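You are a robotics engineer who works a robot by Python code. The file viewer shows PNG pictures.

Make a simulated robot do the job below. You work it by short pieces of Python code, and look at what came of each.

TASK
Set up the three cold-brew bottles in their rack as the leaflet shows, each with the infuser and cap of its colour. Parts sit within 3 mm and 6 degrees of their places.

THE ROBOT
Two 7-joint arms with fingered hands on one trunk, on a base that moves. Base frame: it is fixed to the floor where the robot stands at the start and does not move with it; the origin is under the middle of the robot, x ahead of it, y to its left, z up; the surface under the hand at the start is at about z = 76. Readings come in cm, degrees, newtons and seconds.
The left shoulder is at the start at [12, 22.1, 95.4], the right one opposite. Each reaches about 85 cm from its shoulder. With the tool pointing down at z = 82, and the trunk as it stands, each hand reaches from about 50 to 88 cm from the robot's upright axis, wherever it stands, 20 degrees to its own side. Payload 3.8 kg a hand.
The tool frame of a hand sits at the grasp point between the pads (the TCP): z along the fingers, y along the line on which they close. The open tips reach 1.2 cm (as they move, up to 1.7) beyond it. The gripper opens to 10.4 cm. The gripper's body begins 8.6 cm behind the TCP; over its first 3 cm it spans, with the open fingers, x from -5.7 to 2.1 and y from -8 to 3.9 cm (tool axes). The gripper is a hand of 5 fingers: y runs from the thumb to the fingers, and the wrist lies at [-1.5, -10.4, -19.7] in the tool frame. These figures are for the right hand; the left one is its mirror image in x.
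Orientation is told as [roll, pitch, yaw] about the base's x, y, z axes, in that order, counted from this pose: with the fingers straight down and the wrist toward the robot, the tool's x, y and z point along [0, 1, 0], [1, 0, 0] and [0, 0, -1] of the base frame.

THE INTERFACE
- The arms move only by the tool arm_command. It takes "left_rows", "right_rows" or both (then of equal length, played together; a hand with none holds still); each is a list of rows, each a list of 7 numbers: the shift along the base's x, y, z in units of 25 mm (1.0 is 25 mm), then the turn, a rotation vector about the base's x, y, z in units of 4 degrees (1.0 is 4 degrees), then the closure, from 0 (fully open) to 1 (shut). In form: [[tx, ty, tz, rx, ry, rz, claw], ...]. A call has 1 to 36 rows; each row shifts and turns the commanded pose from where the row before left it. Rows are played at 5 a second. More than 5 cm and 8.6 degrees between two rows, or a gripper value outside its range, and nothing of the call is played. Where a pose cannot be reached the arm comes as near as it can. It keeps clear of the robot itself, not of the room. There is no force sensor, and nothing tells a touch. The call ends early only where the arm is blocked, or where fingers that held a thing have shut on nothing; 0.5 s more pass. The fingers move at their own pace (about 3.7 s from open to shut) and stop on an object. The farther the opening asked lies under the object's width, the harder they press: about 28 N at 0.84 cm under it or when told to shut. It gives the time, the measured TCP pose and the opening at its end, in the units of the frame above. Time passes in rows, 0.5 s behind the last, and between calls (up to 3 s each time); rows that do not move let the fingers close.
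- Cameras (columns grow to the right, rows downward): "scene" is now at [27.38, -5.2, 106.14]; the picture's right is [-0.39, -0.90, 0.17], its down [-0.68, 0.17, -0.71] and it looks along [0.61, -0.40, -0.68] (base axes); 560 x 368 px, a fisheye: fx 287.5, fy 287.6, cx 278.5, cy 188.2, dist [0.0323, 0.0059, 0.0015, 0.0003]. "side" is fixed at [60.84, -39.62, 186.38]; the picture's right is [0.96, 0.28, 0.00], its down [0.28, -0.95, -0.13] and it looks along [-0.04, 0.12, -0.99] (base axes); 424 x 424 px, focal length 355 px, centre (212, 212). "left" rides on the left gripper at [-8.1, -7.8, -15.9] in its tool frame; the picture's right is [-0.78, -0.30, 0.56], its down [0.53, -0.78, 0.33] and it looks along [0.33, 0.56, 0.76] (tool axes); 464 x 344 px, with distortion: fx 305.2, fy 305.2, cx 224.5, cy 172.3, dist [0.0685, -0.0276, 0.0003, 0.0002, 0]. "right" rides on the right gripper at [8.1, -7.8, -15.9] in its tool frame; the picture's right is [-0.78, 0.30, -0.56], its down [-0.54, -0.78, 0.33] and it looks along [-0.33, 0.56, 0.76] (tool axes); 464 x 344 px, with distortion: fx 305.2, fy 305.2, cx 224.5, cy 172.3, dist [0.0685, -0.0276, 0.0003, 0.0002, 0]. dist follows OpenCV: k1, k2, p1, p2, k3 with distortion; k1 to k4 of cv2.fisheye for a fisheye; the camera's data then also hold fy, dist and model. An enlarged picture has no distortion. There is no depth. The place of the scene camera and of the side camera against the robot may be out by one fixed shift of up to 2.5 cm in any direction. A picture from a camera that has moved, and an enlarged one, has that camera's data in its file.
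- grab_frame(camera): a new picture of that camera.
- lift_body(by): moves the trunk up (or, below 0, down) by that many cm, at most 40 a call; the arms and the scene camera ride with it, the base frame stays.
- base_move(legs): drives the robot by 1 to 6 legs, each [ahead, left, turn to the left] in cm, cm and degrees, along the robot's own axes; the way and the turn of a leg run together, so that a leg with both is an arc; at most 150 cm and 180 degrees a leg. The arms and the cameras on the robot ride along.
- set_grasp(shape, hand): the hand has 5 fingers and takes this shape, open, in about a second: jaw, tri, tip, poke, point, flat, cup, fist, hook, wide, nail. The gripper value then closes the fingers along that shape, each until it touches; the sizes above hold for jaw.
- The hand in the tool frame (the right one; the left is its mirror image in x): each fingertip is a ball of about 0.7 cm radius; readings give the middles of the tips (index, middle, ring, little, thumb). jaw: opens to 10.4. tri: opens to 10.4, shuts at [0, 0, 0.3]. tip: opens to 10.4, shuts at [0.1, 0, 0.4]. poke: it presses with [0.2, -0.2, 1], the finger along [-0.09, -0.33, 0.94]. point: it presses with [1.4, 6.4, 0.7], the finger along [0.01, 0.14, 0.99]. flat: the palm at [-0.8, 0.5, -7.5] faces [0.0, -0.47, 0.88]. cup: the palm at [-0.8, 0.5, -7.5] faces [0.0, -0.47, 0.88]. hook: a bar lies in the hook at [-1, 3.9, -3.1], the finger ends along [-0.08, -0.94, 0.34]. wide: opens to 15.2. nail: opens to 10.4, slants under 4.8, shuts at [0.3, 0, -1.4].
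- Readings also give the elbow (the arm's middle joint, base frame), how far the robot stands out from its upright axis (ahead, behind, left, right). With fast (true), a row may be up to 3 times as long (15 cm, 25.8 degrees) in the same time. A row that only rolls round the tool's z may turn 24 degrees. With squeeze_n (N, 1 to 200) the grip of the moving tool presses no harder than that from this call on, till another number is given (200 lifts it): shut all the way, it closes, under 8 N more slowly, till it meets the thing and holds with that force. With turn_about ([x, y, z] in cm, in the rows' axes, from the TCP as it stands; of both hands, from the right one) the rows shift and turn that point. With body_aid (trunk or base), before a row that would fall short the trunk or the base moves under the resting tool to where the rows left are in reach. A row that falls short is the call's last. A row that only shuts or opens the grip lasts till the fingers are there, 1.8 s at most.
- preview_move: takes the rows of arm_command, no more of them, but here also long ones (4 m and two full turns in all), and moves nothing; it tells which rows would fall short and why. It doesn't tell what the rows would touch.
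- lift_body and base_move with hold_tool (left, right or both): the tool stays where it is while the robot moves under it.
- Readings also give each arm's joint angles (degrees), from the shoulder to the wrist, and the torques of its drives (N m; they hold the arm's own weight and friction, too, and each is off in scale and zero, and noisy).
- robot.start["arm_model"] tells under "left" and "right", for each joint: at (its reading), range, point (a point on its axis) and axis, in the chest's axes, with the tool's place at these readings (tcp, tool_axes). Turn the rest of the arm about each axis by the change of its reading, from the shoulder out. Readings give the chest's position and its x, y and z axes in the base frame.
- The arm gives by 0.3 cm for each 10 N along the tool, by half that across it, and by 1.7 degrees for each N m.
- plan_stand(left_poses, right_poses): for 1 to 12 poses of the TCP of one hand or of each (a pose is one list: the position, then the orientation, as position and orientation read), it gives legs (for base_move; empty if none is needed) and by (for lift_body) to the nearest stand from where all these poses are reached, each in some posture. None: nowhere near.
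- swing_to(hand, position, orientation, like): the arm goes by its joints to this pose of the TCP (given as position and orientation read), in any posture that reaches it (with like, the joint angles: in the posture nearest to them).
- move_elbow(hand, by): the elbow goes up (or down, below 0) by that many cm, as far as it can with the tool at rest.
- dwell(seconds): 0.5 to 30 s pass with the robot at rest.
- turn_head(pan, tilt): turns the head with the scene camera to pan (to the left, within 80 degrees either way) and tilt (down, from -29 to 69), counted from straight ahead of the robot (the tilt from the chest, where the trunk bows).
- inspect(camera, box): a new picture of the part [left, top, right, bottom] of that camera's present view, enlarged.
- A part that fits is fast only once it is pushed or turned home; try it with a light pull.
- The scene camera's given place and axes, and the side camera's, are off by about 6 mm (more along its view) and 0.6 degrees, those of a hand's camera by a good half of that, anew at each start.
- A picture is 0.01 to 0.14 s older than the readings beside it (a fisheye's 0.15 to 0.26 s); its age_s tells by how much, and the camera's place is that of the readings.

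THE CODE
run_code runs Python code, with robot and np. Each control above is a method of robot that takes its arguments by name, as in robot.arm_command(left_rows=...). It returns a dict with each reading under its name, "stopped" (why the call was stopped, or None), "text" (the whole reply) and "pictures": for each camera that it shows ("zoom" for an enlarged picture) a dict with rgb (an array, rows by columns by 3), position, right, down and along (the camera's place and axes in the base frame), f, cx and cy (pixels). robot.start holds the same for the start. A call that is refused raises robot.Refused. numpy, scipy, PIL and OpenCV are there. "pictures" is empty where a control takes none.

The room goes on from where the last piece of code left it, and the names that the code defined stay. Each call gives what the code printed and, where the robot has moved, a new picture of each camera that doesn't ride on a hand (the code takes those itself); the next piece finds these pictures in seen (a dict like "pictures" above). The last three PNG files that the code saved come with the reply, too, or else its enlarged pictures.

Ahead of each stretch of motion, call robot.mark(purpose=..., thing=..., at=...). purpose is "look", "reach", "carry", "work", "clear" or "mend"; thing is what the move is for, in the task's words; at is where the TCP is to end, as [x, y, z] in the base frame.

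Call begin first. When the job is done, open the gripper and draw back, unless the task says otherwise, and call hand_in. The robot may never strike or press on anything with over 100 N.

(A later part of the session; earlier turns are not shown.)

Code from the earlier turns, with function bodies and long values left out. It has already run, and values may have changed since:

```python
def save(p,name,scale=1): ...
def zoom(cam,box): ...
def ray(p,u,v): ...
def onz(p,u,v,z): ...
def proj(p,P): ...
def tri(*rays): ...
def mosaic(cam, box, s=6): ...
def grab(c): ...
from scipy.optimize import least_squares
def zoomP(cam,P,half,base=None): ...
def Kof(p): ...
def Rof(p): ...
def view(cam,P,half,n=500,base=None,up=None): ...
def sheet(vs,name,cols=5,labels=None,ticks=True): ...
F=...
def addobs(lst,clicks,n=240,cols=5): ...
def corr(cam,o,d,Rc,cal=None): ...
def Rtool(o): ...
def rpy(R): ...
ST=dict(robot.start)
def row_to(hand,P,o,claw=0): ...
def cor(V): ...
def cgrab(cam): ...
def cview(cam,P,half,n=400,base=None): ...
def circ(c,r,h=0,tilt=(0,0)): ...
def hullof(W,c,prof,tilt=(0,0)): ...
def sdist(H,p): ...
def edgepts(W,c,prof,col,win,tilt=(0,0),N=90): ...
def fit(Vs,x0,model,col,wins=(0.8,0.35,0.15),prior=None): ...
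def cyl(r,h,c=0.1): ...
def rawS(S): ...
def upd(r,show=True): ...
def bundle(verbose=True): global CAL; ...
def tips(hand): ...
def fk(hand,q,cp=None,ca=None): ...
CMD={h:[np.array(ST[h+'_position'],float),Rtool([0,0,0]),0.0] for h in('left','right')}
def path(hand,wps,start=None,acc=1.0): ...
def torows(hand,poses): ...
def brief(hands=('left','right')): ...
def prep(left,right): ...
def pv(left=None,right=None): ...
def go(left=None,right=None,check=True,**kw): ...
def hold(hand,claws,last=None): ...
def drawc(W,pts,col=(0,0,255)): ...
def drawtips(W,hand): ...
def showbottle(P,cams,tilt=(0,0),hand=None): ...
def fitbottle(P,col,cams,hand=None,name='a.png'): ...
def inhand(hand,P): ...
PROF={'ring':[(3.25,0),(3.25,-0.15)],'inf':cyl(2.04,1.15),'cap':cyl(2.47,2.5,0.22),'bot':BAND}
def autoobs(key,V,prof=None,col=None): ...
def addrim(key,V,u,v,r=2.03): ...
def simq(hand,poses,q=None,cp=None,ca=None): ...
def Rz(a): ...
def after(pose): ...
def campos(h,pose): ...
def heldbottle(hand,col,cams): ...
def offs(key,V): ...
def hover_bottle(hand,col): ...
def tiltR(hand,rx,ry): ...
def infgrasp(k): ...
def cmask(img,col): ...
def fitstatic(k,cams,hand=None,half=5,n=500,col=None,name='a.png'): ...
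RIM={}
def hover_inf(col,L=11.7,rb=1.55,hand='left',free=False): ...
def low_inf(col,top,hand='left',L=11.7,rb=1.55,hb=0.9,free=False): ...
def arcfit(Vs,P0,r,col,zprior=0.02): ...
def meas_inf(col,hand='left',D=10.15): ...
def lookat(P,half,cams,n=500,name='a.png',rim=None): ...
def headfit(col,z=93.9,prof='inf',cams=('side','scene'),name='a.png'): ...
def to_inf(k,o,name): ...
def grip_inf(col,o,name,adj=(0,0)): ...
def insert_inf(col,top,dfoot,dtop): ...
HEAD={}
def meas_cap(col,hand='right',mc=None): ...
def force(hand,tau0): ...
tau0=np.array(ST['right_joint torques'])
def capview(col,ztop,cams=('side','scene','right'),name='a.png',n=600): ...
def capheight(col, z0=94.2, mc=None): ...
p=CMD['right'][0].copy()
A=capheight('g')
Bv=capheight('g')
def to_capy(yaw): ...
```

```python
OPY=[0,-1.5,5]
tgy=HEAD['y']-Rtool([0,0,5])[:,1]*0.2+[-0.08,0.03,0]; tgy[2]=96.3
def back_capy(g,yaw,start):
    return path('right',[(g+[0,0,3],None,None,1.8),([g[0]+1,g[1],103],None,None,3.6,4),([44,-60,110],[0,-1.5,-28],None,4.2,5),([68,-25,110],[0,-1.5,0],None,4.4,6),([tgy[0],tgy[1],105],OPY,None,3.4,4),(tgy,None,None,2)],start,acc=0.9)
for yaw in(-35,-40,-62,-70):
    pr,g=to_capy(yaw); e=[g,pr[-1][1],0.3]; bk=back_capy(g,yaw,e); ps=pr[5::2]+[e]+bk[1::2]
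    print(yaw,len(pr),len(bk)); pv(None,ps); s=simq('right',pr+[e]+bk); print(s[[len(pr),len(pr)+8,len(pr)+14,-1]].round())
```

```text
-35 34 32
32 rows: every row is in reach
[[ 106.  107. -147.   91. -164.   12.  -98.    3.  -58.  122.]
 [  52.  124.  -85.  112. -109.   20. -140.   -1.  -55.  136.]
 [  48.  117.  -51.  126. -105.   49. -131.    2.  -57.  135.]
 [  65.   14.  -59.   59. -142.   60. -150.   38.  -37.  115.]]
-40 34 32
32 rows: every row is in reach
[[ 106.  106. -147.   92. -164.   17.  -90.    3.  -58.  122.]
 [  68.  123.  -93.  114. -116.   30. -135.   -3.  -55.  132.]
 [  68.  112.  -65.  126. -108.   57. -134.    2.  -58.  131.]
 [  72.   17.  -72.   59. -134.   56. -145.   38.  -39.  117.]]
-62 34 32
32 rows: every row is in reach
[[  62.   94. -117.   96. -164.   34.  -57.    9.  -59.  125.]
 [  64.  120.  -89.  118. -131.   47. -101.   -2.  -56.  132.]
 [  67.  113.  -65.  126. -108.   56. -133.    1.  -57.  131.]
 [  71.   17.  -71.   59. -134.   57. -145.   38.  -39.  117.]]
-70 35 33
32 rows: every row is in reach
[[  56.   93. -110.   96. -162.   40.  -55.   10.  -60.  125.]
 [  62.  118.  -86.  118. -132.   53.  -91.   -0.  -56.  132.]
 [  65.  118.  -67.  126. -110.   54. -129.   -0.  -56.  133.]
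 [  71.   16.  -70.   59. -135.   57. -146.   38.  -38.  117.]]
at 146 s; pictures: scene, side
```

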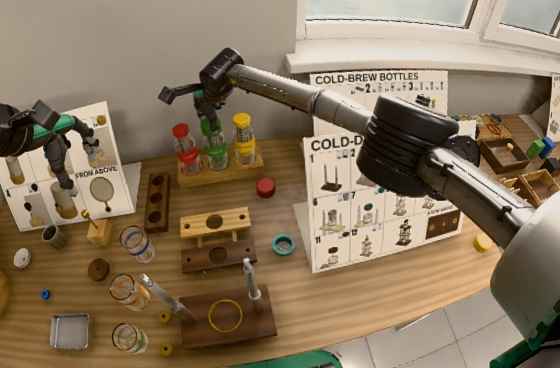

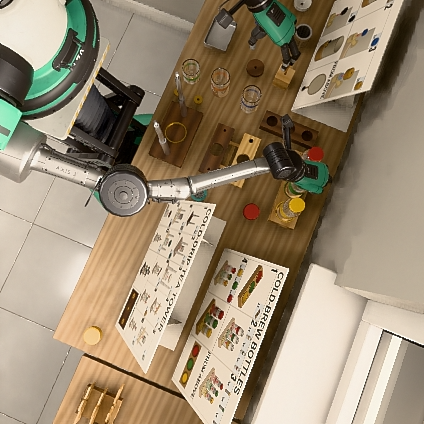

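```python
pr,g=to_capy(-70)
robot.mark(purpose='reach',thing='yellow cap',at=[float(v) for v in g])
go(None,pr)
x,Ws=fitstatic('capy',('side','scene','right'),'right',7,500,col='Y')
t,w=headfit('g',94.15,'cap',name='b.png')
```

```text
35 rows: every row is in reach
NOTE ["right joints allow a turn about the tool's z of: [300.0, -10.0]"]
right pos [32.8, -71.72, 81.3] cmd [ 32.81 -71.95  81.17] ori [-0.3, -1.7, -69.9] cmd [  0.   -1.5 -70. ] gap 6.81 claw 0.34 
  tips [[0.94, 4.06, 0.33], [-0.88, 4.14, 0.43], [-2.5, -0.76, -5.63], [-3.57, -0.81, -6.16], [0.0, -4.21, 0.31]] 
  q [54.5, 98.4, -104.2, 102.4, -158.4, 42.8, -60.6] tau [3.36, 8.4, 5.27, -0.49, -0.41, 0.35, 0.04] elbow [7.43, -59.49, 126.58]
t 154.6 chest [9.99, -7.97, 126.47] base [11.75, -8.48, -5.2]
capy [ 32.92 -72.11  78.84] was [ 32.87 -72.13  78.67] 0.03
g top [ 78.75 -12.84  94.16] rel rim [ 0.03 -0.01  1.55] 0.013
at 155 s; pictures: scene, side, a.png, b.png
```

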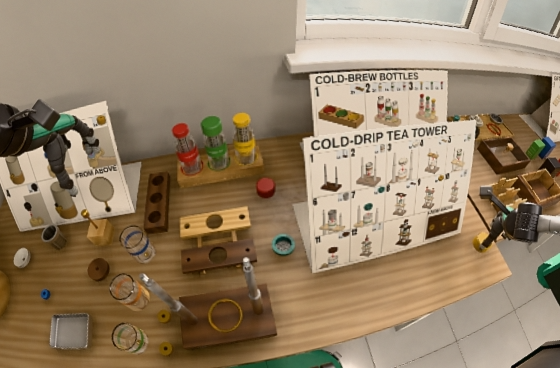

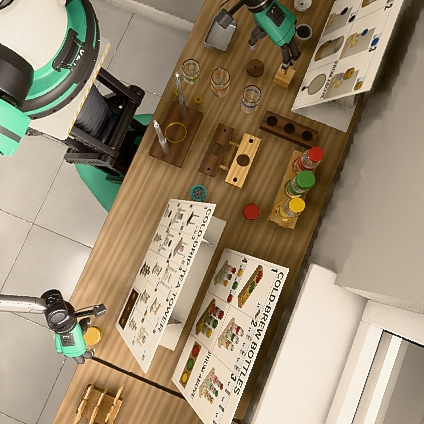

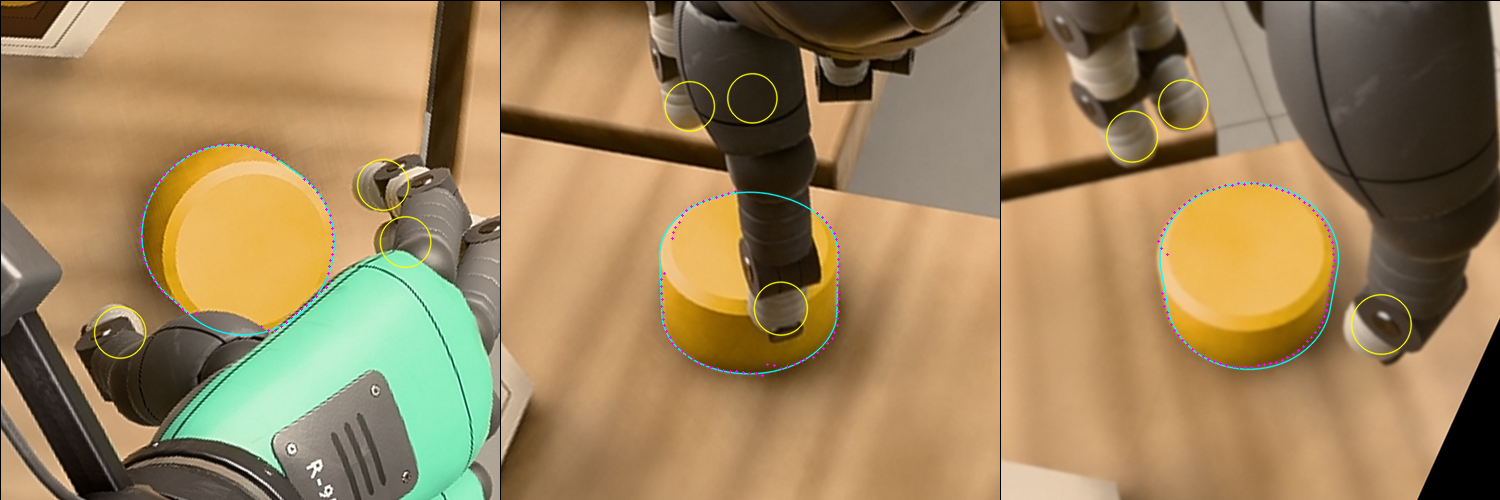

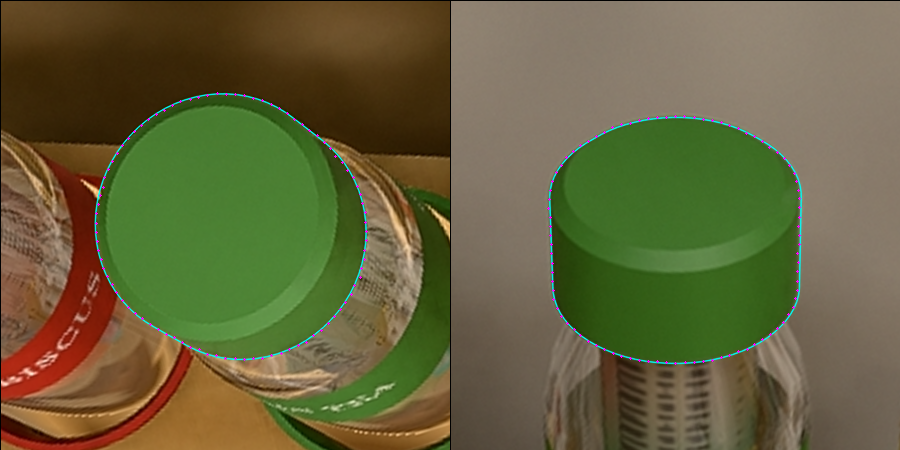

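```python
p=CMD['right'][0]+[0.03,-0.1,-3.28]
pr=path('right',[(p,None,0.37,1.1)],acc=0.6); pr+=hold('right',[0.44,0.51,0.58,0.7],pr[-1])
go(None,pr,squeeze_n=20); assert 3.8<ST['right_finger_gap']<4.9
tgy[2]=96.1
robot.mark(purpose='carry',thing='yellow cap',at=[float(tgy[0]),float(tgy[1]),93.3])
go(None,back_capy(p,-70,None))
def meas_cap(col,hand='right',mc=None):
    T=np.array(ST[hand+'_position']); R=Rtool(ST[hand+'_orientation']); P0=T+R@[0,0.2,-1.0]
    Vs=[cview(c,(P0+HEAD[col])/2-[0,0,1],4.5,600) for c in('side','scene',hand)]
    x,e,Ws=fit(Vs[1:],P0,lambda x:(x[:3],PROF['cap'],(0,0)),mc or col,wins=(0.5,0.3,0.2),prior=[.1,.1,.2])
    W=cor(Vs[0]); drawc(W,circ(x,2.5,-2.53),(0,255,255)); Ws=[W]+Ws
    for W in Ws: drawc(W,circ(HEAD[col],2.04,-1.15),(255,255,0))
    print('cap top',x,e,'inhand',inhand(hand,x),'head-cap',HEAD[col]-x); sheet(Ws,'a.png',3); return x,Ws
x,Ws=meas_cap('y')
```

```text
9 rows: every row is in reach
NOTE ["right joints allow a turn about the tool's z of: [150.0, 0.0]"]
right pos [32.73, -72.0, 77.98] cmd [ 32.84 -72.05  77.89] ori [-0.3, -1.7, -69.9] cmd [  0.   -1.5 -70. ] gap 4.15 claw 0.7 
  tips [[0.95, 2.92, 0.39], [-0.94, 2.88, 0.39], [-2.57, -0.76, -6.24], [-3.55, -0.85, -6.66], [-0.02, -2.83, 0.23]] 
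  q [52.4, 93.0, -106.4, 96.6, -161.9, 40.7, -54.7] tau [4.46, 8.92, 4.99, -0.5, -0.4, 0.47, 0.04] elbow [9.5, -59.53, 124.73]
t 158.1 chest [9.99, -7.97, 126.47] base [11.75, -8.48, -5.2]
33 rows: every row is in reach
NOTE ["right joints allow a turn about the tool's z of: [60.0, -10.0]"]
right pos [77.95, -20.4, 96.32] cmd [ 77.95 -20.27  96.1 ] ori [-0.1, -1.6, 5.2] cmd [ 0.  -1.5  5. ] gap 4.04 claw 0.7 
  tips [[0.95, 2.92, 0.39], [-0.81, 2.81, 0.43], [-2.47, -0.45, -6.57], [-3.67, -0.6, -6.97], [0.06, -2.77, 0.28]] 
  q [72.0, 17.1, -72.3, 59.4, -133.6, 56.4, -144.8] tau [18.09, -0.28, 6.6, 3.27, -0.47, -0.74, 0.1] elbow [38.35, -38.66, 117.02]
t 165.0 chest [9.9, -7.87, 126.51] base [11.76, -8.48, -5.2]
cap top [ 78.21 -20.16  97.41] 0.017 inhand [ 0.21  0.31 -1.09] head-cap [ 0.03 -0.12 -3.62]
at 165 s; pictures: scene, side, a.png
```

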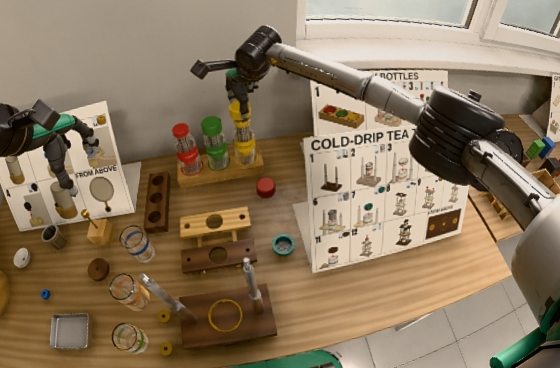

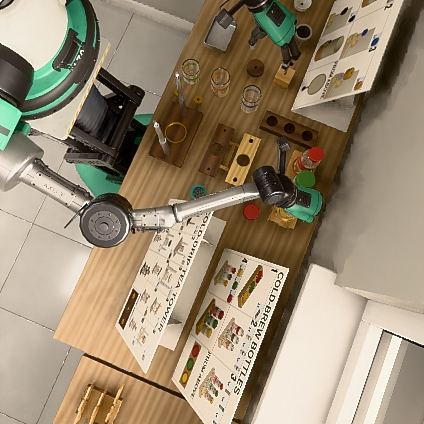

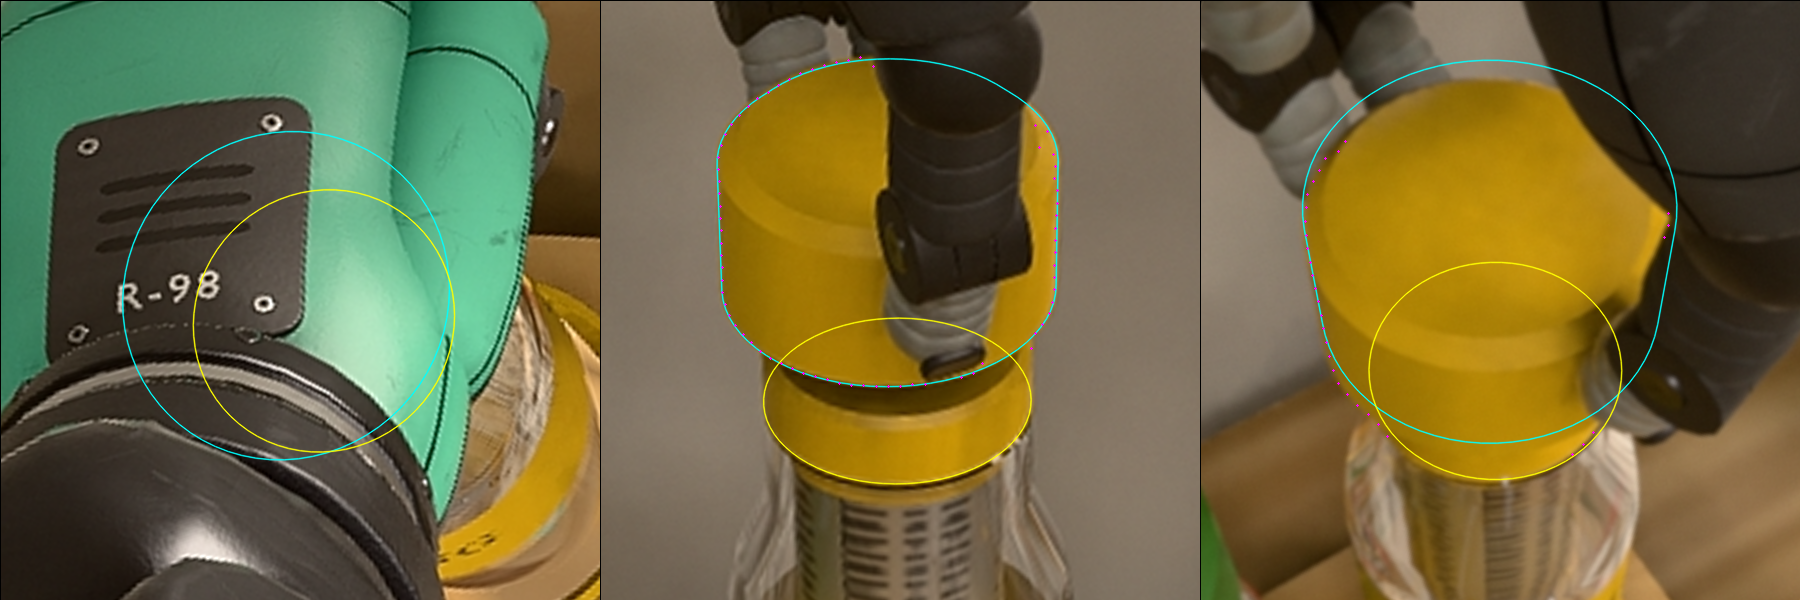

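```python
def seat_cap(col,x,d,name):
    tau0=np.array(ST['right_joint torques']); p=CMD['right'][0]+[d[0],d[1],0]; q=p+[0,0,94.2-x[2]]
    go(None,path('right',[(p+[0,0,-0.5],None,None,0.5),(q,None,None,0.5)],acc=0.5)); f=force('right',tau0)
    A=capheight(col)
    if f[2]>8 or ST['right_position'][2]-q[2]>0.65: capview(col,94.2); raise Exception('check')
    robot.mark(purpose='work',thing=name,at=[float(v) for v in q])
    go(None,path('right',[(q+[0,0,-1.15],None,None,0.25)],acc=0.3)); force('right',tau0)
    A=capheight(col)
    go(None,path('right',[(q+[0,0,1.05],None,None,0.4)],acc=0.3)); force('right',tau0)
    Bv=capheight(col,94.7); sheet(A+Bv,'a.png',2); return q,tau0
q,tau0=seat_cap('y',x,[0.07,-0.14],'yellow cap')
```

```text
8 rows: every row is in reach
NOTE ["right joints allow a turn about the tool's z of: [50.0, -10.0]"]
right pos [78.08, -20.44, 93.29] cmd [ 78.02 -20.41  92.89] ori [-0.1, -1.8, 5.0] cmd [ 0.  -1.5  5. ] gap 4.05 claw 0.7 
  tips [[0.95, 2.92, 0.39], [-0.75, 2.93, 0.31], [-2.47, -0.45, -6.57], [-3.67, -0.6, -6.97], [0.06, -2.77, 0.28]] 
  q [70.0, 15.9, -73.5, 56.3, -134.7, 52.5, -144.6] tau [14.68, -0.43, 4.52, 2.29, -0.05, -0.1, -0.03] elbow [38.27, -38.06, 116.09]
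t 166.9 chest [9.92, -8.0, 126.33] base [11.75, -8.48, -5.2]
force on tool [ 1.47 -0.25  4.89]
y cap: sideways -0.01 top 94.19 | bottle: sideways -0.02 up -0.06 | cap over rim 1.64 0.007 0.008
6 rows: every row is in reach
NOTE ["right joints allow a turn about the tool's z of: [50.0, -10.0]"]
right pos [78.28, -20.27, 93.3] cmd [ 78.02 -20.41  91.74] ori [0.1, -2.4, 5.2] cmd [ 0.  -1.5  5. ] gap 4.12 claw 0.7 
  tips [[0.95, 2.92, 0.39], [-0.82, 2.82, 0.26], [-2.47, -0.45, -6.57], [-3.67, -0.6, -6.97], [-0.05, -2.82, 0.15]] 
  q [68.6, 15.0, -71.3, 55.1, -136.2, 52.1, -145.8] tau [6.2, -0.18, 0.03, -0.43, 0.41, 0.86, -0.15] elbow [38.05, -38.13, 115.69]
t 168.5 chest [9.77, -7.9, 126.55] base [11.75, -8.48, -5.2]
force on tool [-0.86 -1.32 19.27]
y cap: sideways -0.06 top 94.11 | bottle: sideways -0.05 up -0.06 | cap over rim 1.55 0.008 0.008
7 rows: every row is in reach
NOTE ["right joints allow a turn about the tool's z of: [50.0, -10.0]"]
right pos [78.03, -20.45, 94.03] cmd [ 78.02 -20.41  93.94] ori [-0.1, -1.7, 5.0] cmd [ 0.  -1.5  5. ] gap 4.09 claw 0.7 
  tips [[0.95, 2.92, 0.39], [-0.74, 2.96, 0.28], [-2.47, -0.45, -6.57], [-3.67, -0.6, -6.97], [0.04, -2.84, 0.31]] 
  q [69.4, 16.0, -71.3, 57.2, -135.6, 54.1, -145.4] tau [19.88, -0.65, 7.08, 3.3, -0.41, -0.88, 0.05] elbow [38.04, -38.17, 116.26]
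t 170.3 chest [10.06, -7.96, 126.59] base [11.75, -8.48, -5.2]
force on tool [ 0.89 -0.   -2.69]
y cap: sideways 0.08 top 94.55 | bottle: sideways 0.07 up 0.39 | cap over rim 1.54 0.007 0.01
at 170 s; pictures: scene, side, a.png
```

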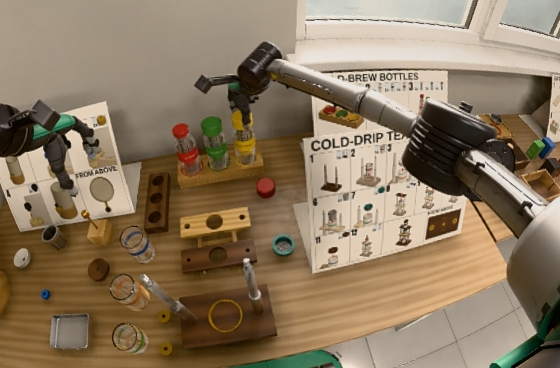

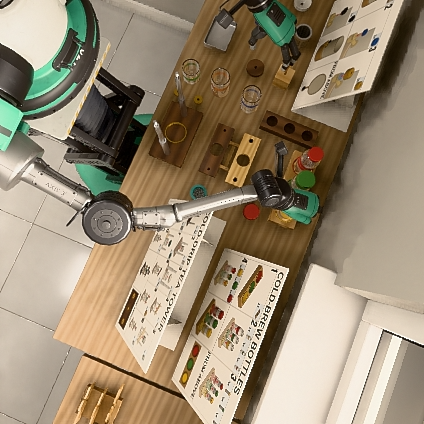

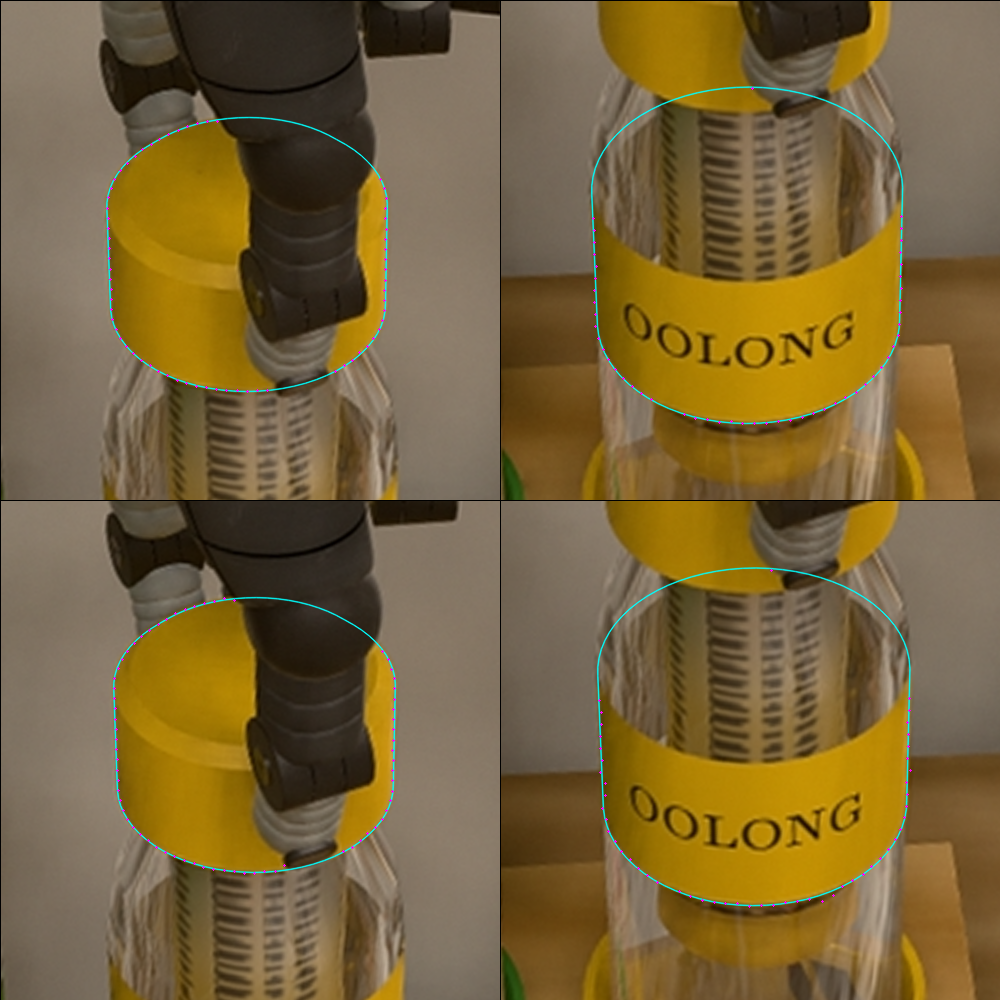

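```python
go(None,path('right',[(q+[0,0.05,0.05],None,None,0.4)],acc=0.3)); force('right',tau0)
Bv=capheight('y')
LF=np.array([[45.5,-25.6,76.5],[57.6,-27.6,102.6],[53.3,-69.3,102.6],[38.2,-67.7,76.5]])
uu,vv=np.meshgrid(np.linspace(0,1,40),np.linspace(0,1,50)); uu=uu.ravel()[:,None];vv=vv.ravel()[:,None]
LP=(1-vv)*((1-uu)*LF[0]+uu*LF[1])+vv*((1-uu)*LF[3]+uu*LF[2])
RODS=np.array([[x_,y_,z_] for x_,y_ in[(37.9,-12.4),(39.3,0.9)] for z_ in np.arange(78,104.5,.5)])
BOT=np.vstack([circ(RIM[c],2.75,h)[::3] for c in 'rgy' for h in np.arange(-13,1.7,0.7)])
RK=np.vstack([np.linspace(F[a],F[b],40)-[0,0,h] for a,b in[('rackFL','rackFR'),('rackFR','rackBR')] for h in(0,1,2,3)])
HS=[([0.9,4.1,0.3],.7),([-0.9,4.1,.3],.7),([0,-4.2,.3],.7),([0.9,4.8,-1.3],.95),([-0.9,4.9,-1.4],.95),([1.1,5.2,-3.5],1),([-0.9,6,-3.8],1),([1.2,3,-7.5],1.3),([-1,3.2,-7.7],1.3),([-3,2.5,-8],1.3),([-4.7,2.3,-5.5],1.1),([-2.9,3,-4.8],1.1),([-4.5,-2,-11],1.6),([0,-5,-1.5],1),([0,-5,-5],1.5),([0.2,-4.5,-8],2.2),([-1.5,-6.5,-14.5],3.6),([-1.5,-10.4,-19.7],5),([8.6,-8.7,-17.1],2.1),([5,-8.5,-17],1.5)]
def clear(s,cp,ca):
    out={}
    for row in s:
        P,R=fk('right',row[:7],cp,ca)
        sp=[('hand',P[7]+R@np.array(c),r_) for c,r_ in HS]+[('fore',P[4]*(1-t)+P[5]*t,3) for t in np.linspace(0,1,10)]+[('fore',P[3]*(1-t)+P[4]*t,4) for t in np.linspace(0,1,4)]+[('elbow',P[3],7)]+[('upper',P[1]*(1-t)+P[3]*t,5.5) for t in np.linspace(0,1,8)]
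        for nm,c,r_ in sp:
            for on,O in(('leaf',LP),('rod',RODS),('bottles',BOT),('rack',RK)):
                d=np.linalg.norm(O-c,axis=1).min()-r_; out[nm+'-'+on]=min(out.get(nm+'-'+on,99),d)
    return {k:round(float(v),1) for k,v in out.items() if v<8}
for shift in(0,7):
  cp=np.array(ST['chest position'])+Rz(-5.5)@[-0.2 if shift else 0,shift,0]
  for yaw in(-30,-42,-52):
    g=F['capr']+[0,0,-0.8]-Rtool([0,0,yaw])[:,1]*0.2
    ps=path('right',[([77.5,-20.4,100],None,None,2,2),([g[0],g[1]+1,100],[0,-1.5,yaw],None,3,3),(g,None,None,2.5)])
    s=simq('right',ps,None,cp,None); print(shift,yaw,s[-1].round(),clear(s[5:],cp,None))
```

```text
4 rows: every row is in reach
NOTE ["right joints allow a turn about the tool's z of: [50.0, -10.0]"]
right pos [78.13, -20.44, 93.43] cmd [ 78.02 -20.36  92.94] ori [0.0, -1.8, 5.3] cmd [ 0.  -1.5  5. ] gap 4.1 claw 0.7 
  tips [[0.95, 2.92, 0.39], [-0.74, 2.96, 0.28], [-2.47, -0.45, -6.57], [-3.67, -0.6, -6.97], [0.04, -2.84, 0.31]] 
  q [69.0, 15.4, -71.6, 55.9, -135.8, 53.0, -145.6] tau [16.46, -0.64, 5.29, 2.74, -0.19, -0.52, -0.02] elbow [37.99, -38.12, 115.46]
t 171.2 chest [9.88, -7.92, 126.43] base [11.76, -8.48, -5.2]
force on tool [ 0.35 -0.59  2.75]
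y cap: sideways 0.09 top 94.12 | bottle: sideways 0.07 up -0.06 | cap over rim 1.56 0.008 0.009
0 -30 [  54.   17.  -81.   65. -163.   66.  -91.   34.  -38.  109.] {'hand-leaf': 3.9, 'hand-bottles': 2.6, 'hand-rack': 0.4, 'fore-leaf': 1.9}
0 -42 [  55.   12.  -81.   59. -163.   73.  -82.   35.  -36.  109.] {'hand-leaf': 5.1, 'hand-bottles': 3.5, 'hand-rack': 1.1, 'fore-leaf': 3.0}
0 -52 [  55.    7.  -80.   52. -162.   78.  -76.   35.  -33.  109.] {'hand-leaf': 5.5, 'hand-bottles': 4.3, 'hand-rack': 1.9, 'fore-leaf': 3.9}
7 -30 [  52.   27.  -79.   70. -162.   63.  -94.   32.  -36.  109.] {'hand-leaf': 3.9, 'hand-bottles': 2.6, 'hand-rack': 0.4, 'fore-leaf': 2.5}
7 -42 [  53.   23.  -79.   66. -162.   70.  -85.   33.  -34.  109.] {'hand-leaf': 5.1, 'hand-bottles': 3.5, 'hand-rack': 1.1, 'fore-leaf': 3.6}
7 -52 [  54.   18.  -78.   60. -161.   76.  -78.   34.  -32.  109.] {'hand-leaf': 5.5, 'hand-bottles': 4.3, 'hand-rack': 1.9, 'fore-leaf': 4.4}
at 171 s; pictures: scene, side, 780_zoom.png, 781_zoom.png
```

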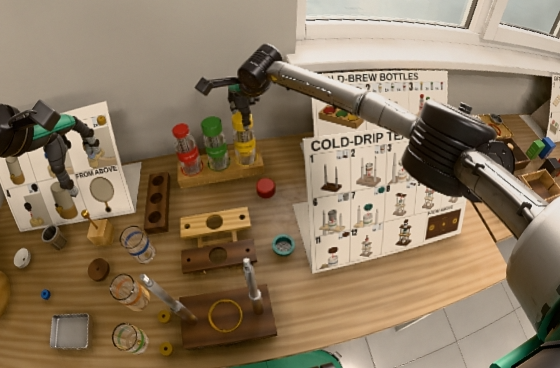

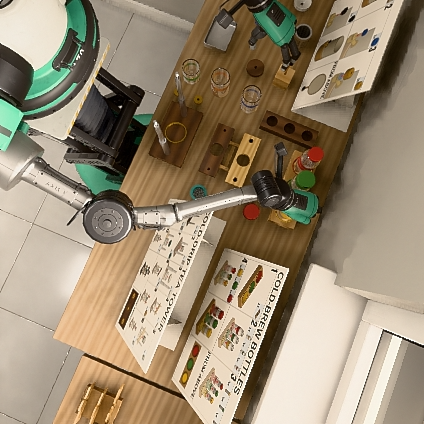

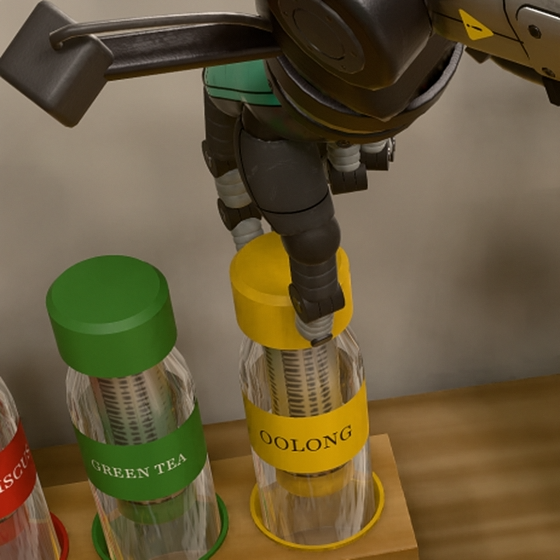

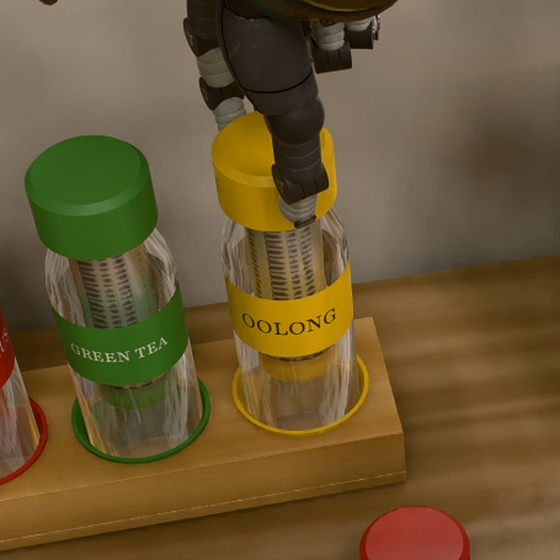

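```python
YR=-52; g=F['capr']+[0,0,-0.8]-Rtool([0,0,YR])[:,1]*0.2
robot.mark(purpose='reach',thing='red cap',at=[float(v) for v in g])
p=CMD['right'][0].copy()
pr=hold('right',[0.6,0.52,0.44,0.39])
pr+=path('right',[([p[0]-0.05,p[1],100],None,0.36,2.2,2),([g[0],g[1]+0.5,99.5],[0,-1.5,YR],0.35,3)],pr[-1],acc=0.8)
go(None,pr)
r=upd(robot.base_move(legs=[[-0.3,7.5,0]],hold_tool='right'),False); print(r['stopped']); brief()
```

```text
22 rows: every row is in reach
NOTE ["right joints allow a turn about the tool's z of: [60.0, -80.0]"]
right pos [67.96, -22.34, 99.55] cmd [ 68.   -22.28  99.5 ] ori [0.1, -1.7, -51.9] cmd [  0.   -1.5 -52. ] gap 6.53 claw 0.35 
  tips [[0.85, 4.12, 0.39], [-0.98, 4.13, 0.3], [-2.49, -0.69, -5.48], [-3.62, -0.84, -6.16], [0.01, -4.08, 0.37]] 
  q [80.7, 19.4, -86.7, 80.4, -138.0, 98.7, -74.8] tau [16.1, 0.15, 7.35, 1.37, -0.74, 0.29, 0.01] elbow [38.95, -39.74, 120.78]
t 176.6 chest [9.98, -8.08, 126.61] base [11.75, -8.48, -5.2]
None
left pos [60.18, 18.54, 106.08] cmd [ 60.  11. 106.] ori [-0.1, 0.1, -14.8] cmd [  0.   0. -15.] gap 7.73 claw 0.25 
  tips [[-0.89, 4.55, 0.39], [0.78, 4.51, 0.38], [2.5, -0.76, -5.65], [3.77, -0.93, -6.2], [0.07, -4.67, 0.33]] 
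  q [95.2, 75.6, -94.2, 124.8, 63.8, -61.0, 47.1] tau [10.4, -0.75, 8.23, -0.71, -0.51, 0.35, 0.16] elbow [29.12, 47.97, 126.75]
right pos [68.13, -22.27, 99.49] cmd [ 68.   -22.28  99.5 ] ori [0.3, -1.9, -51.6] cmd [  0.   -1.5 -52. ] gap 6.53 claw 0.35 
  tips [[0.85, 4.12, 0.39], [-0.98, 4.13, 0.3], [-2.49, -0.69, -5.48], [-3.62, -0.84, -6.16], [0.01, -4.08, 0.37]] 
  q [80.9, 31.4, -86.9, 87.2, -137.5, 94.9, -78.4] tau [15.8, 0.2, 7.62, 1.07, -0.79, 0.12, 0.04] elbow [37.0, -37.42, 121.4]
t 179.0 chest [10.4, -0.47, 126.61] base [12.4, -0.19, -5.6]
at 179 s; pictures: scene, side
```

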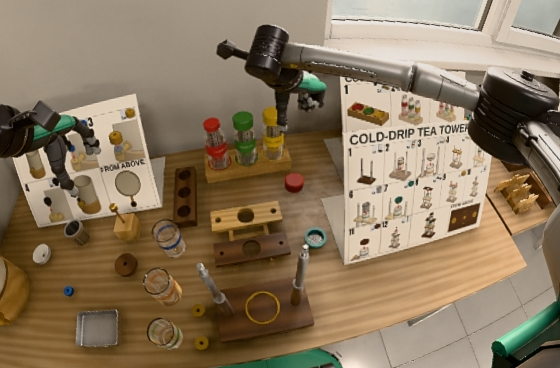

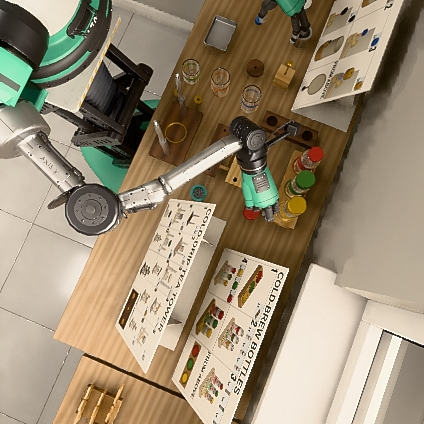

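```python
CMD['left']=[np.array(ST['left_position'],float),Rtool(ST['left_orientation']),CMD['left'][2]]
CMD['right'][0]+=[0.08,0.03,0]
HEAD['r'],w=headfit('r',prof='head',name=None); t,w2=headfit('y',94.15,'cap',name=None); sheet(w+w2,'b.png',4)
pr=path('right',[(g+[0,0,8],None,None,2.6,2),(g+[0,0,3.3],None,None,1.8)],acc=0.7)
s=simq('right',pr+[[g,pr[-1][1],0.3]]); c=clear(s,None,None); print(s[-1].round(),c); assert min(c.values())>1.5
go(None,pr)
print(clear(np.array([ST['right_joint angles']]),None,None))
x,Ws=fitstatic('capr',('side','scene','right'),'right',7,500)
```

```text
r top [79.54 -5.25 93.83] rel rim [ 0.01 -0.05  1.23] 0.021
y top [ 78.17 -20.32  94.13] rel rim [ 0.06 -0.04  1.51] 0.012
[  63.   20.  -96.   61. -149.   72.  -71.   36.  -32.  112.] {'hand-leaf': 5.2, 'hand-bottles': 4.4, 'hand-rack': 1.9, 'fore-leaf': 4.3}
11 rows: every row is in reach
NOTE ["right joints allow a turn about the tool's z of: [40.0, -70.0]"]
right pos [68.22, -22.81, 81.06] cmd [ 68.   -22.78  81.17] ori [0.2, -1.9, -51.6] cmd [  0.   -1.5 -52. ] gap 6.54 claw 0.35 
  tips [[0.85, 4.12, 0.39], [-0.98, 4.13, 0.3], [-2.49, -0.69, -5.48], [-3.62, -0.84, -6.16], [0.01, -4.08, 0.37]] 
  q [66.6, 22.7, -95.5, 67.1, -147.1, 75.6, -71.3] tau [15.76, -0.04, 6.02, 1.41, -0.77, 0.23, 0.09] elbow [36.76, -33.86, 113.98]
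t 181.5 chest [10.36, -0.4, 126.37] base [12.4, -0.19, -5.6]
{'hand-leaf': 7.8, 'hand-bottles': 4.3, 'hand-rack': 2.2, 'fore-leaf': 4.6}
capr [ 68.27 -23.01  78.52] was [ 68.12 -22.93  78.67] 0.033
at 182 s; pictures: scene, side, b.png, a.png
```

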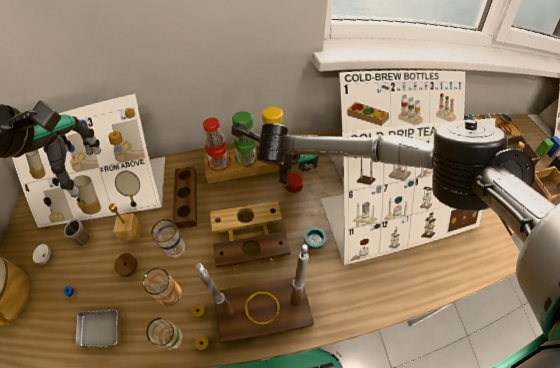

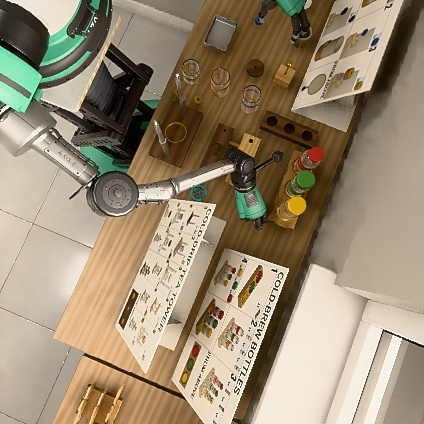

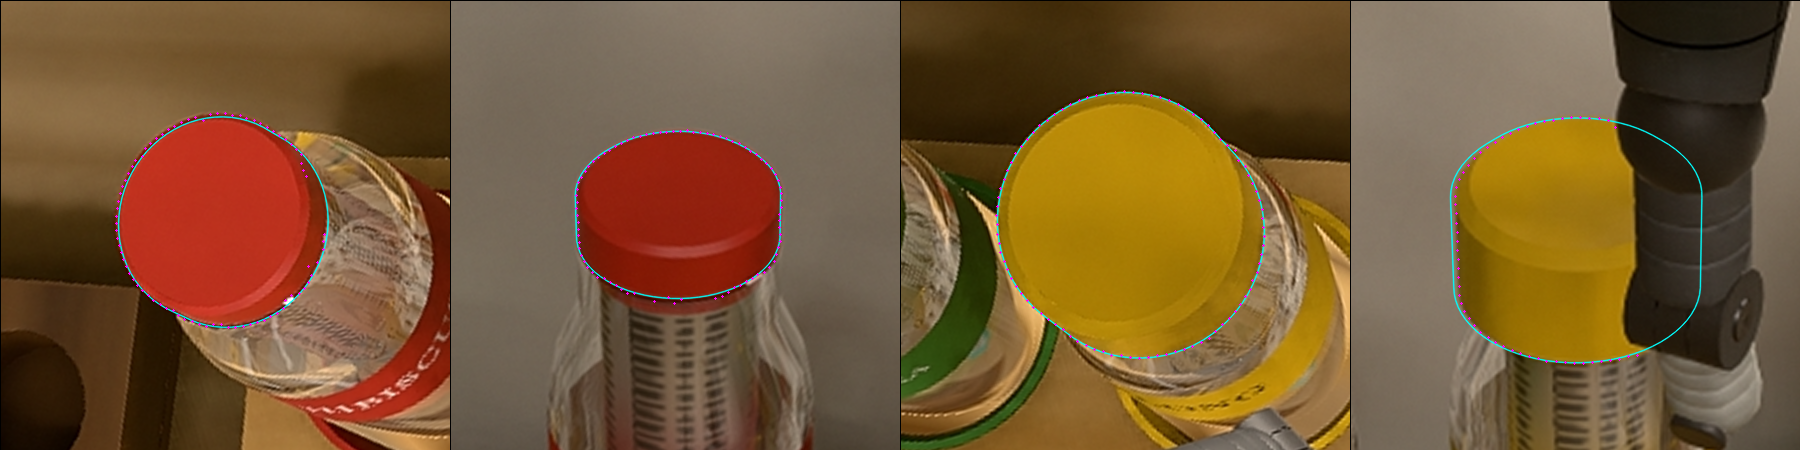

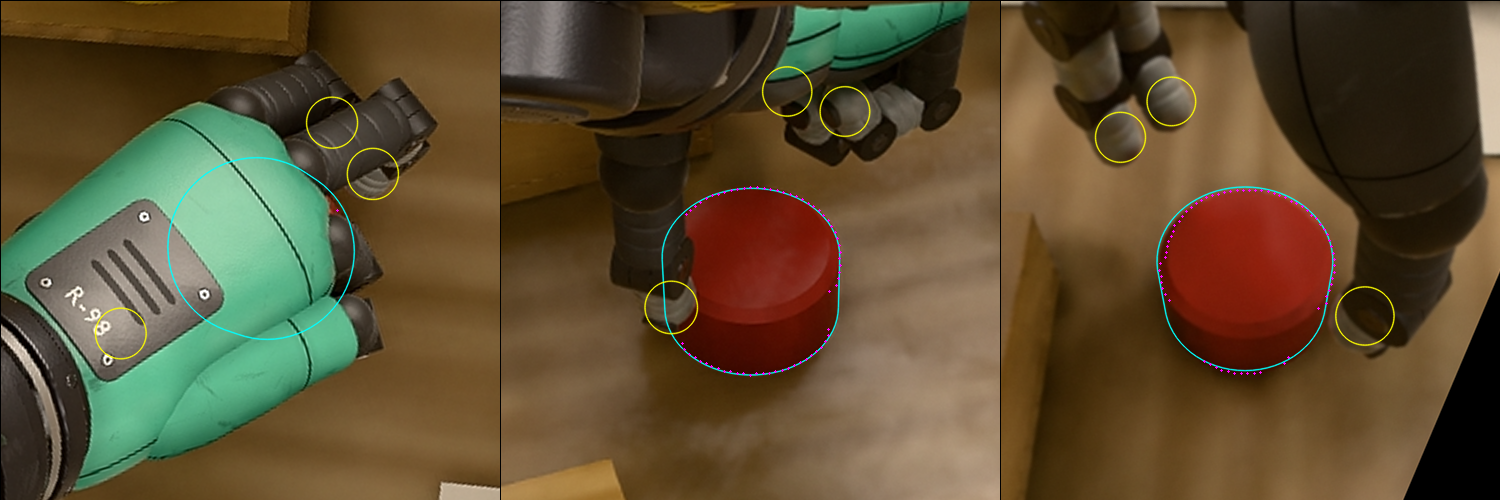

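```python
p=CMD['right'][0]+[-0.1,0.0,-3.22]
pr=path('right',[(p,None,0.38,1.1)],acc=0.6); pr+=hold('right',[0.44,0.51,0.58,0.7],pr[-1])
go(None,pr,squeeze_n=20); assert 3.8<ST['right_finger_gap']<4.9
OPR=[0,-1.5,10]
tg=HEAD['r']-Rtool([0,0,10])[:,1]*0.2+[-0.1,-0.03,0]; tg[2]=96.2
robot.mark(purpose='carry',thing='red cap',at=[float(tg[0]),float(tg[1]),93.3])
pr=path('right',[(p+[0,0,3],None,None,1.6),([68,-21.5,96],[0,-1.5,-48],None,3,3),([70,-16,102],[0,-1.5,-28],None,3,3),([tg[0],tg[1],101.5],OPR,None,3,2.5),(tg,None,None,1.6)],acc=0.8)
s=simq('right',pr); c=clear(s[:-5],None,None); print(s[-1].round(),c); assert min(c.values())>1.5
go(None,pr)
x,Ws=meas_cap('r')
```

```text
9 rows: every row is in reach
NOTE ["right joints allow a turn about the tool's z of: [40.0, -70.0]"]
right pos [68.0, -22.81, 77.85] cmd [ 67.9  -22.78  77.95] ori [0.2, -1.9, -51.6] cmd [  0.   -1.5 -52. ] gap 4.19 claw 0.7 
  tips [[0.93, 2.91, 0.42], [-0.86, 3.03, 0.3], [-2.52, -0.74, -6.11], [-3.57, -0.7, -6.69], [0.02, -2.79, 0.3]] 
  q [64.1, 19.9, -96.6, 61.3, -148.3, 71.8, -70.4] tau [16.14, -0.07, 5.59, 1.36, -0.69, 0.28, 0.04] elbow [36.56, -32.27, 112.88]
t 184.8 chest [10.36, -0.41, 126.37] base [12.4, -0.19, -5.6]
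[  80.    6.  -87.   47. -122.   50. -145.   41.  -26.  120.] {'hand-leaf': 5.5, 'hand-bottles': 4.1, 'hand-rack': 2.0, 'fore-leaf': 4.3}
24 rows: every row is in reach
NOTE ["right joints allow a turn about the tool's z of: [40.0, -10.0]"]
right pos [79.16, -5.3, 96.14] cmd [79.25 -5.32 96.2 ] ori [0.3, -1.9, 10.4] cmd [ 0.  -1.5 10. ] gap 4.04 claw 0.7 
  tips [[0.97, 2.93, 0.38], [-0.86, 3.03, 0.3], [-2.55, -0.4, -6.46], [-3.69, -0.5, -7.0], [-0.02, -2.74, 0.33]] 
  q [79.6, 6.5, -87.0, 48.4, -122.0, 49.0, -144.2] tau [18.79, -0.78, 5.67, 1.51, -0.41, -0.73, 0.11] elbow [40.93, -26.06, 120.13]
t 189.9 chest [10.37, -0.4, 126.39] base [12.4, -0.19, -5.6]
cap top [79.69 -5.31 96.47] 0.018 inhand [-0.1   0.53 -0.31] head-cap [-0.15  0.05 -2.64]
at 190 s; pictures: scene, side, a.png
```

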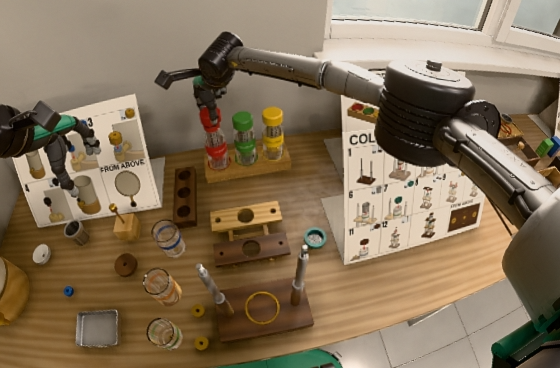

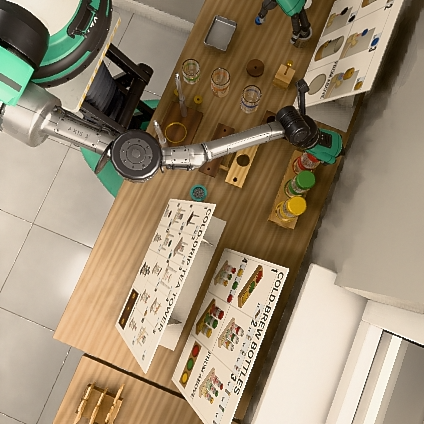

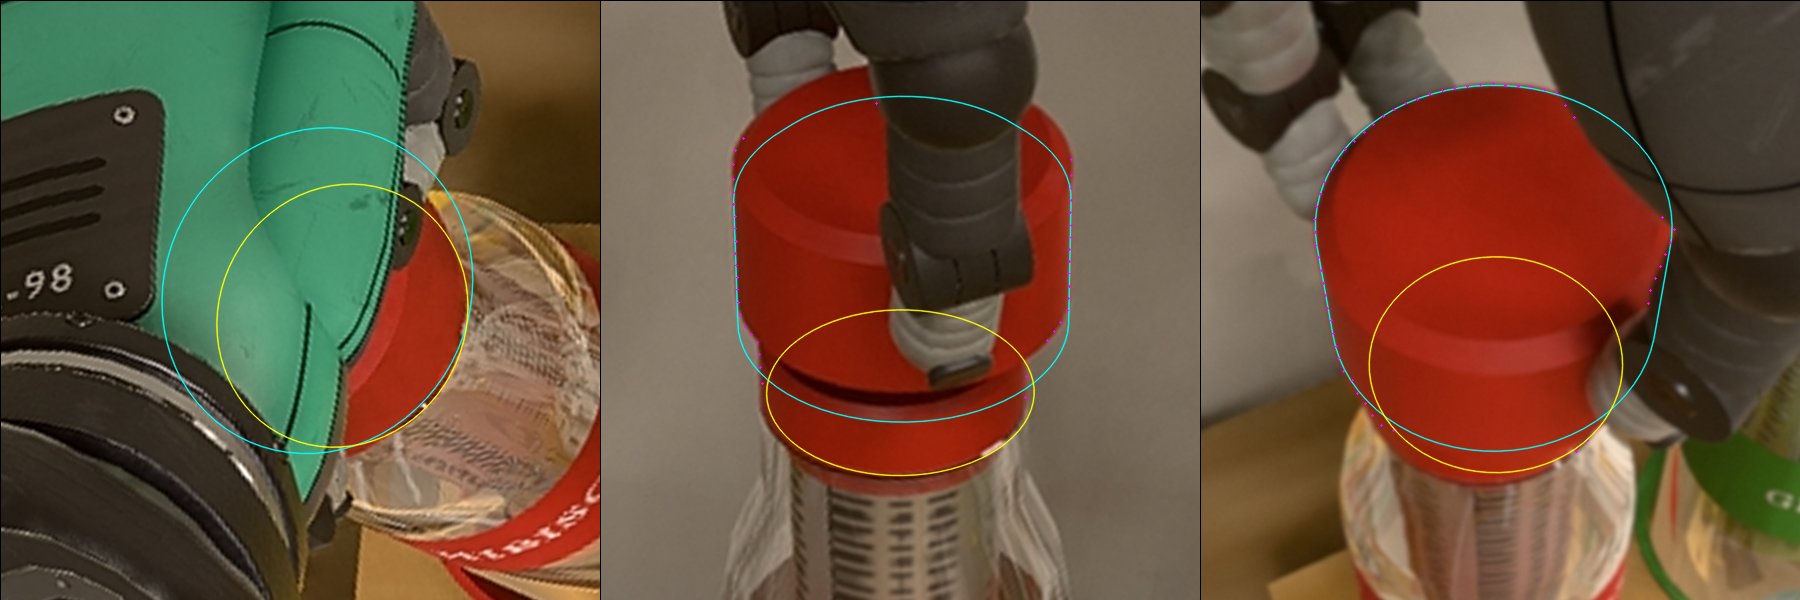

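```python
arc=np.array([(403,275),(400,310),(388,345),(365,378),(348,392)],float); u=proj(Ws[1],x)[0]+[0.5+7,-30.5]
s=least_squares(lambda y:np.r_[sdist(hullof(Ws[0],y,[(2.5,-0.25)])[0],arc)*0.5,proj(Ws[1],y)[0]-u],x+[-0.2,0,0.7]); x2=s.x
print(x2,s.fun,'head-cap',HEAD['r']-x2,inhand('right',x2))
W2=[cor(w['raw']) for w in Ws]
for w in W2:
    for r_,h in PROF['cap']: drawc(w,circ(x2,r_,h))
sheet(W2,'a.png',3)
```

```text
[79.4  -5.39 97.25] [-2.55 -0.62  0.41  0.23 -1.09 -1.55 -0.78] head-cap [ 0.15  0.14 -3.42] [-0.13  0.25 -1.1 ]
at 190 s; pictures: a.png
```

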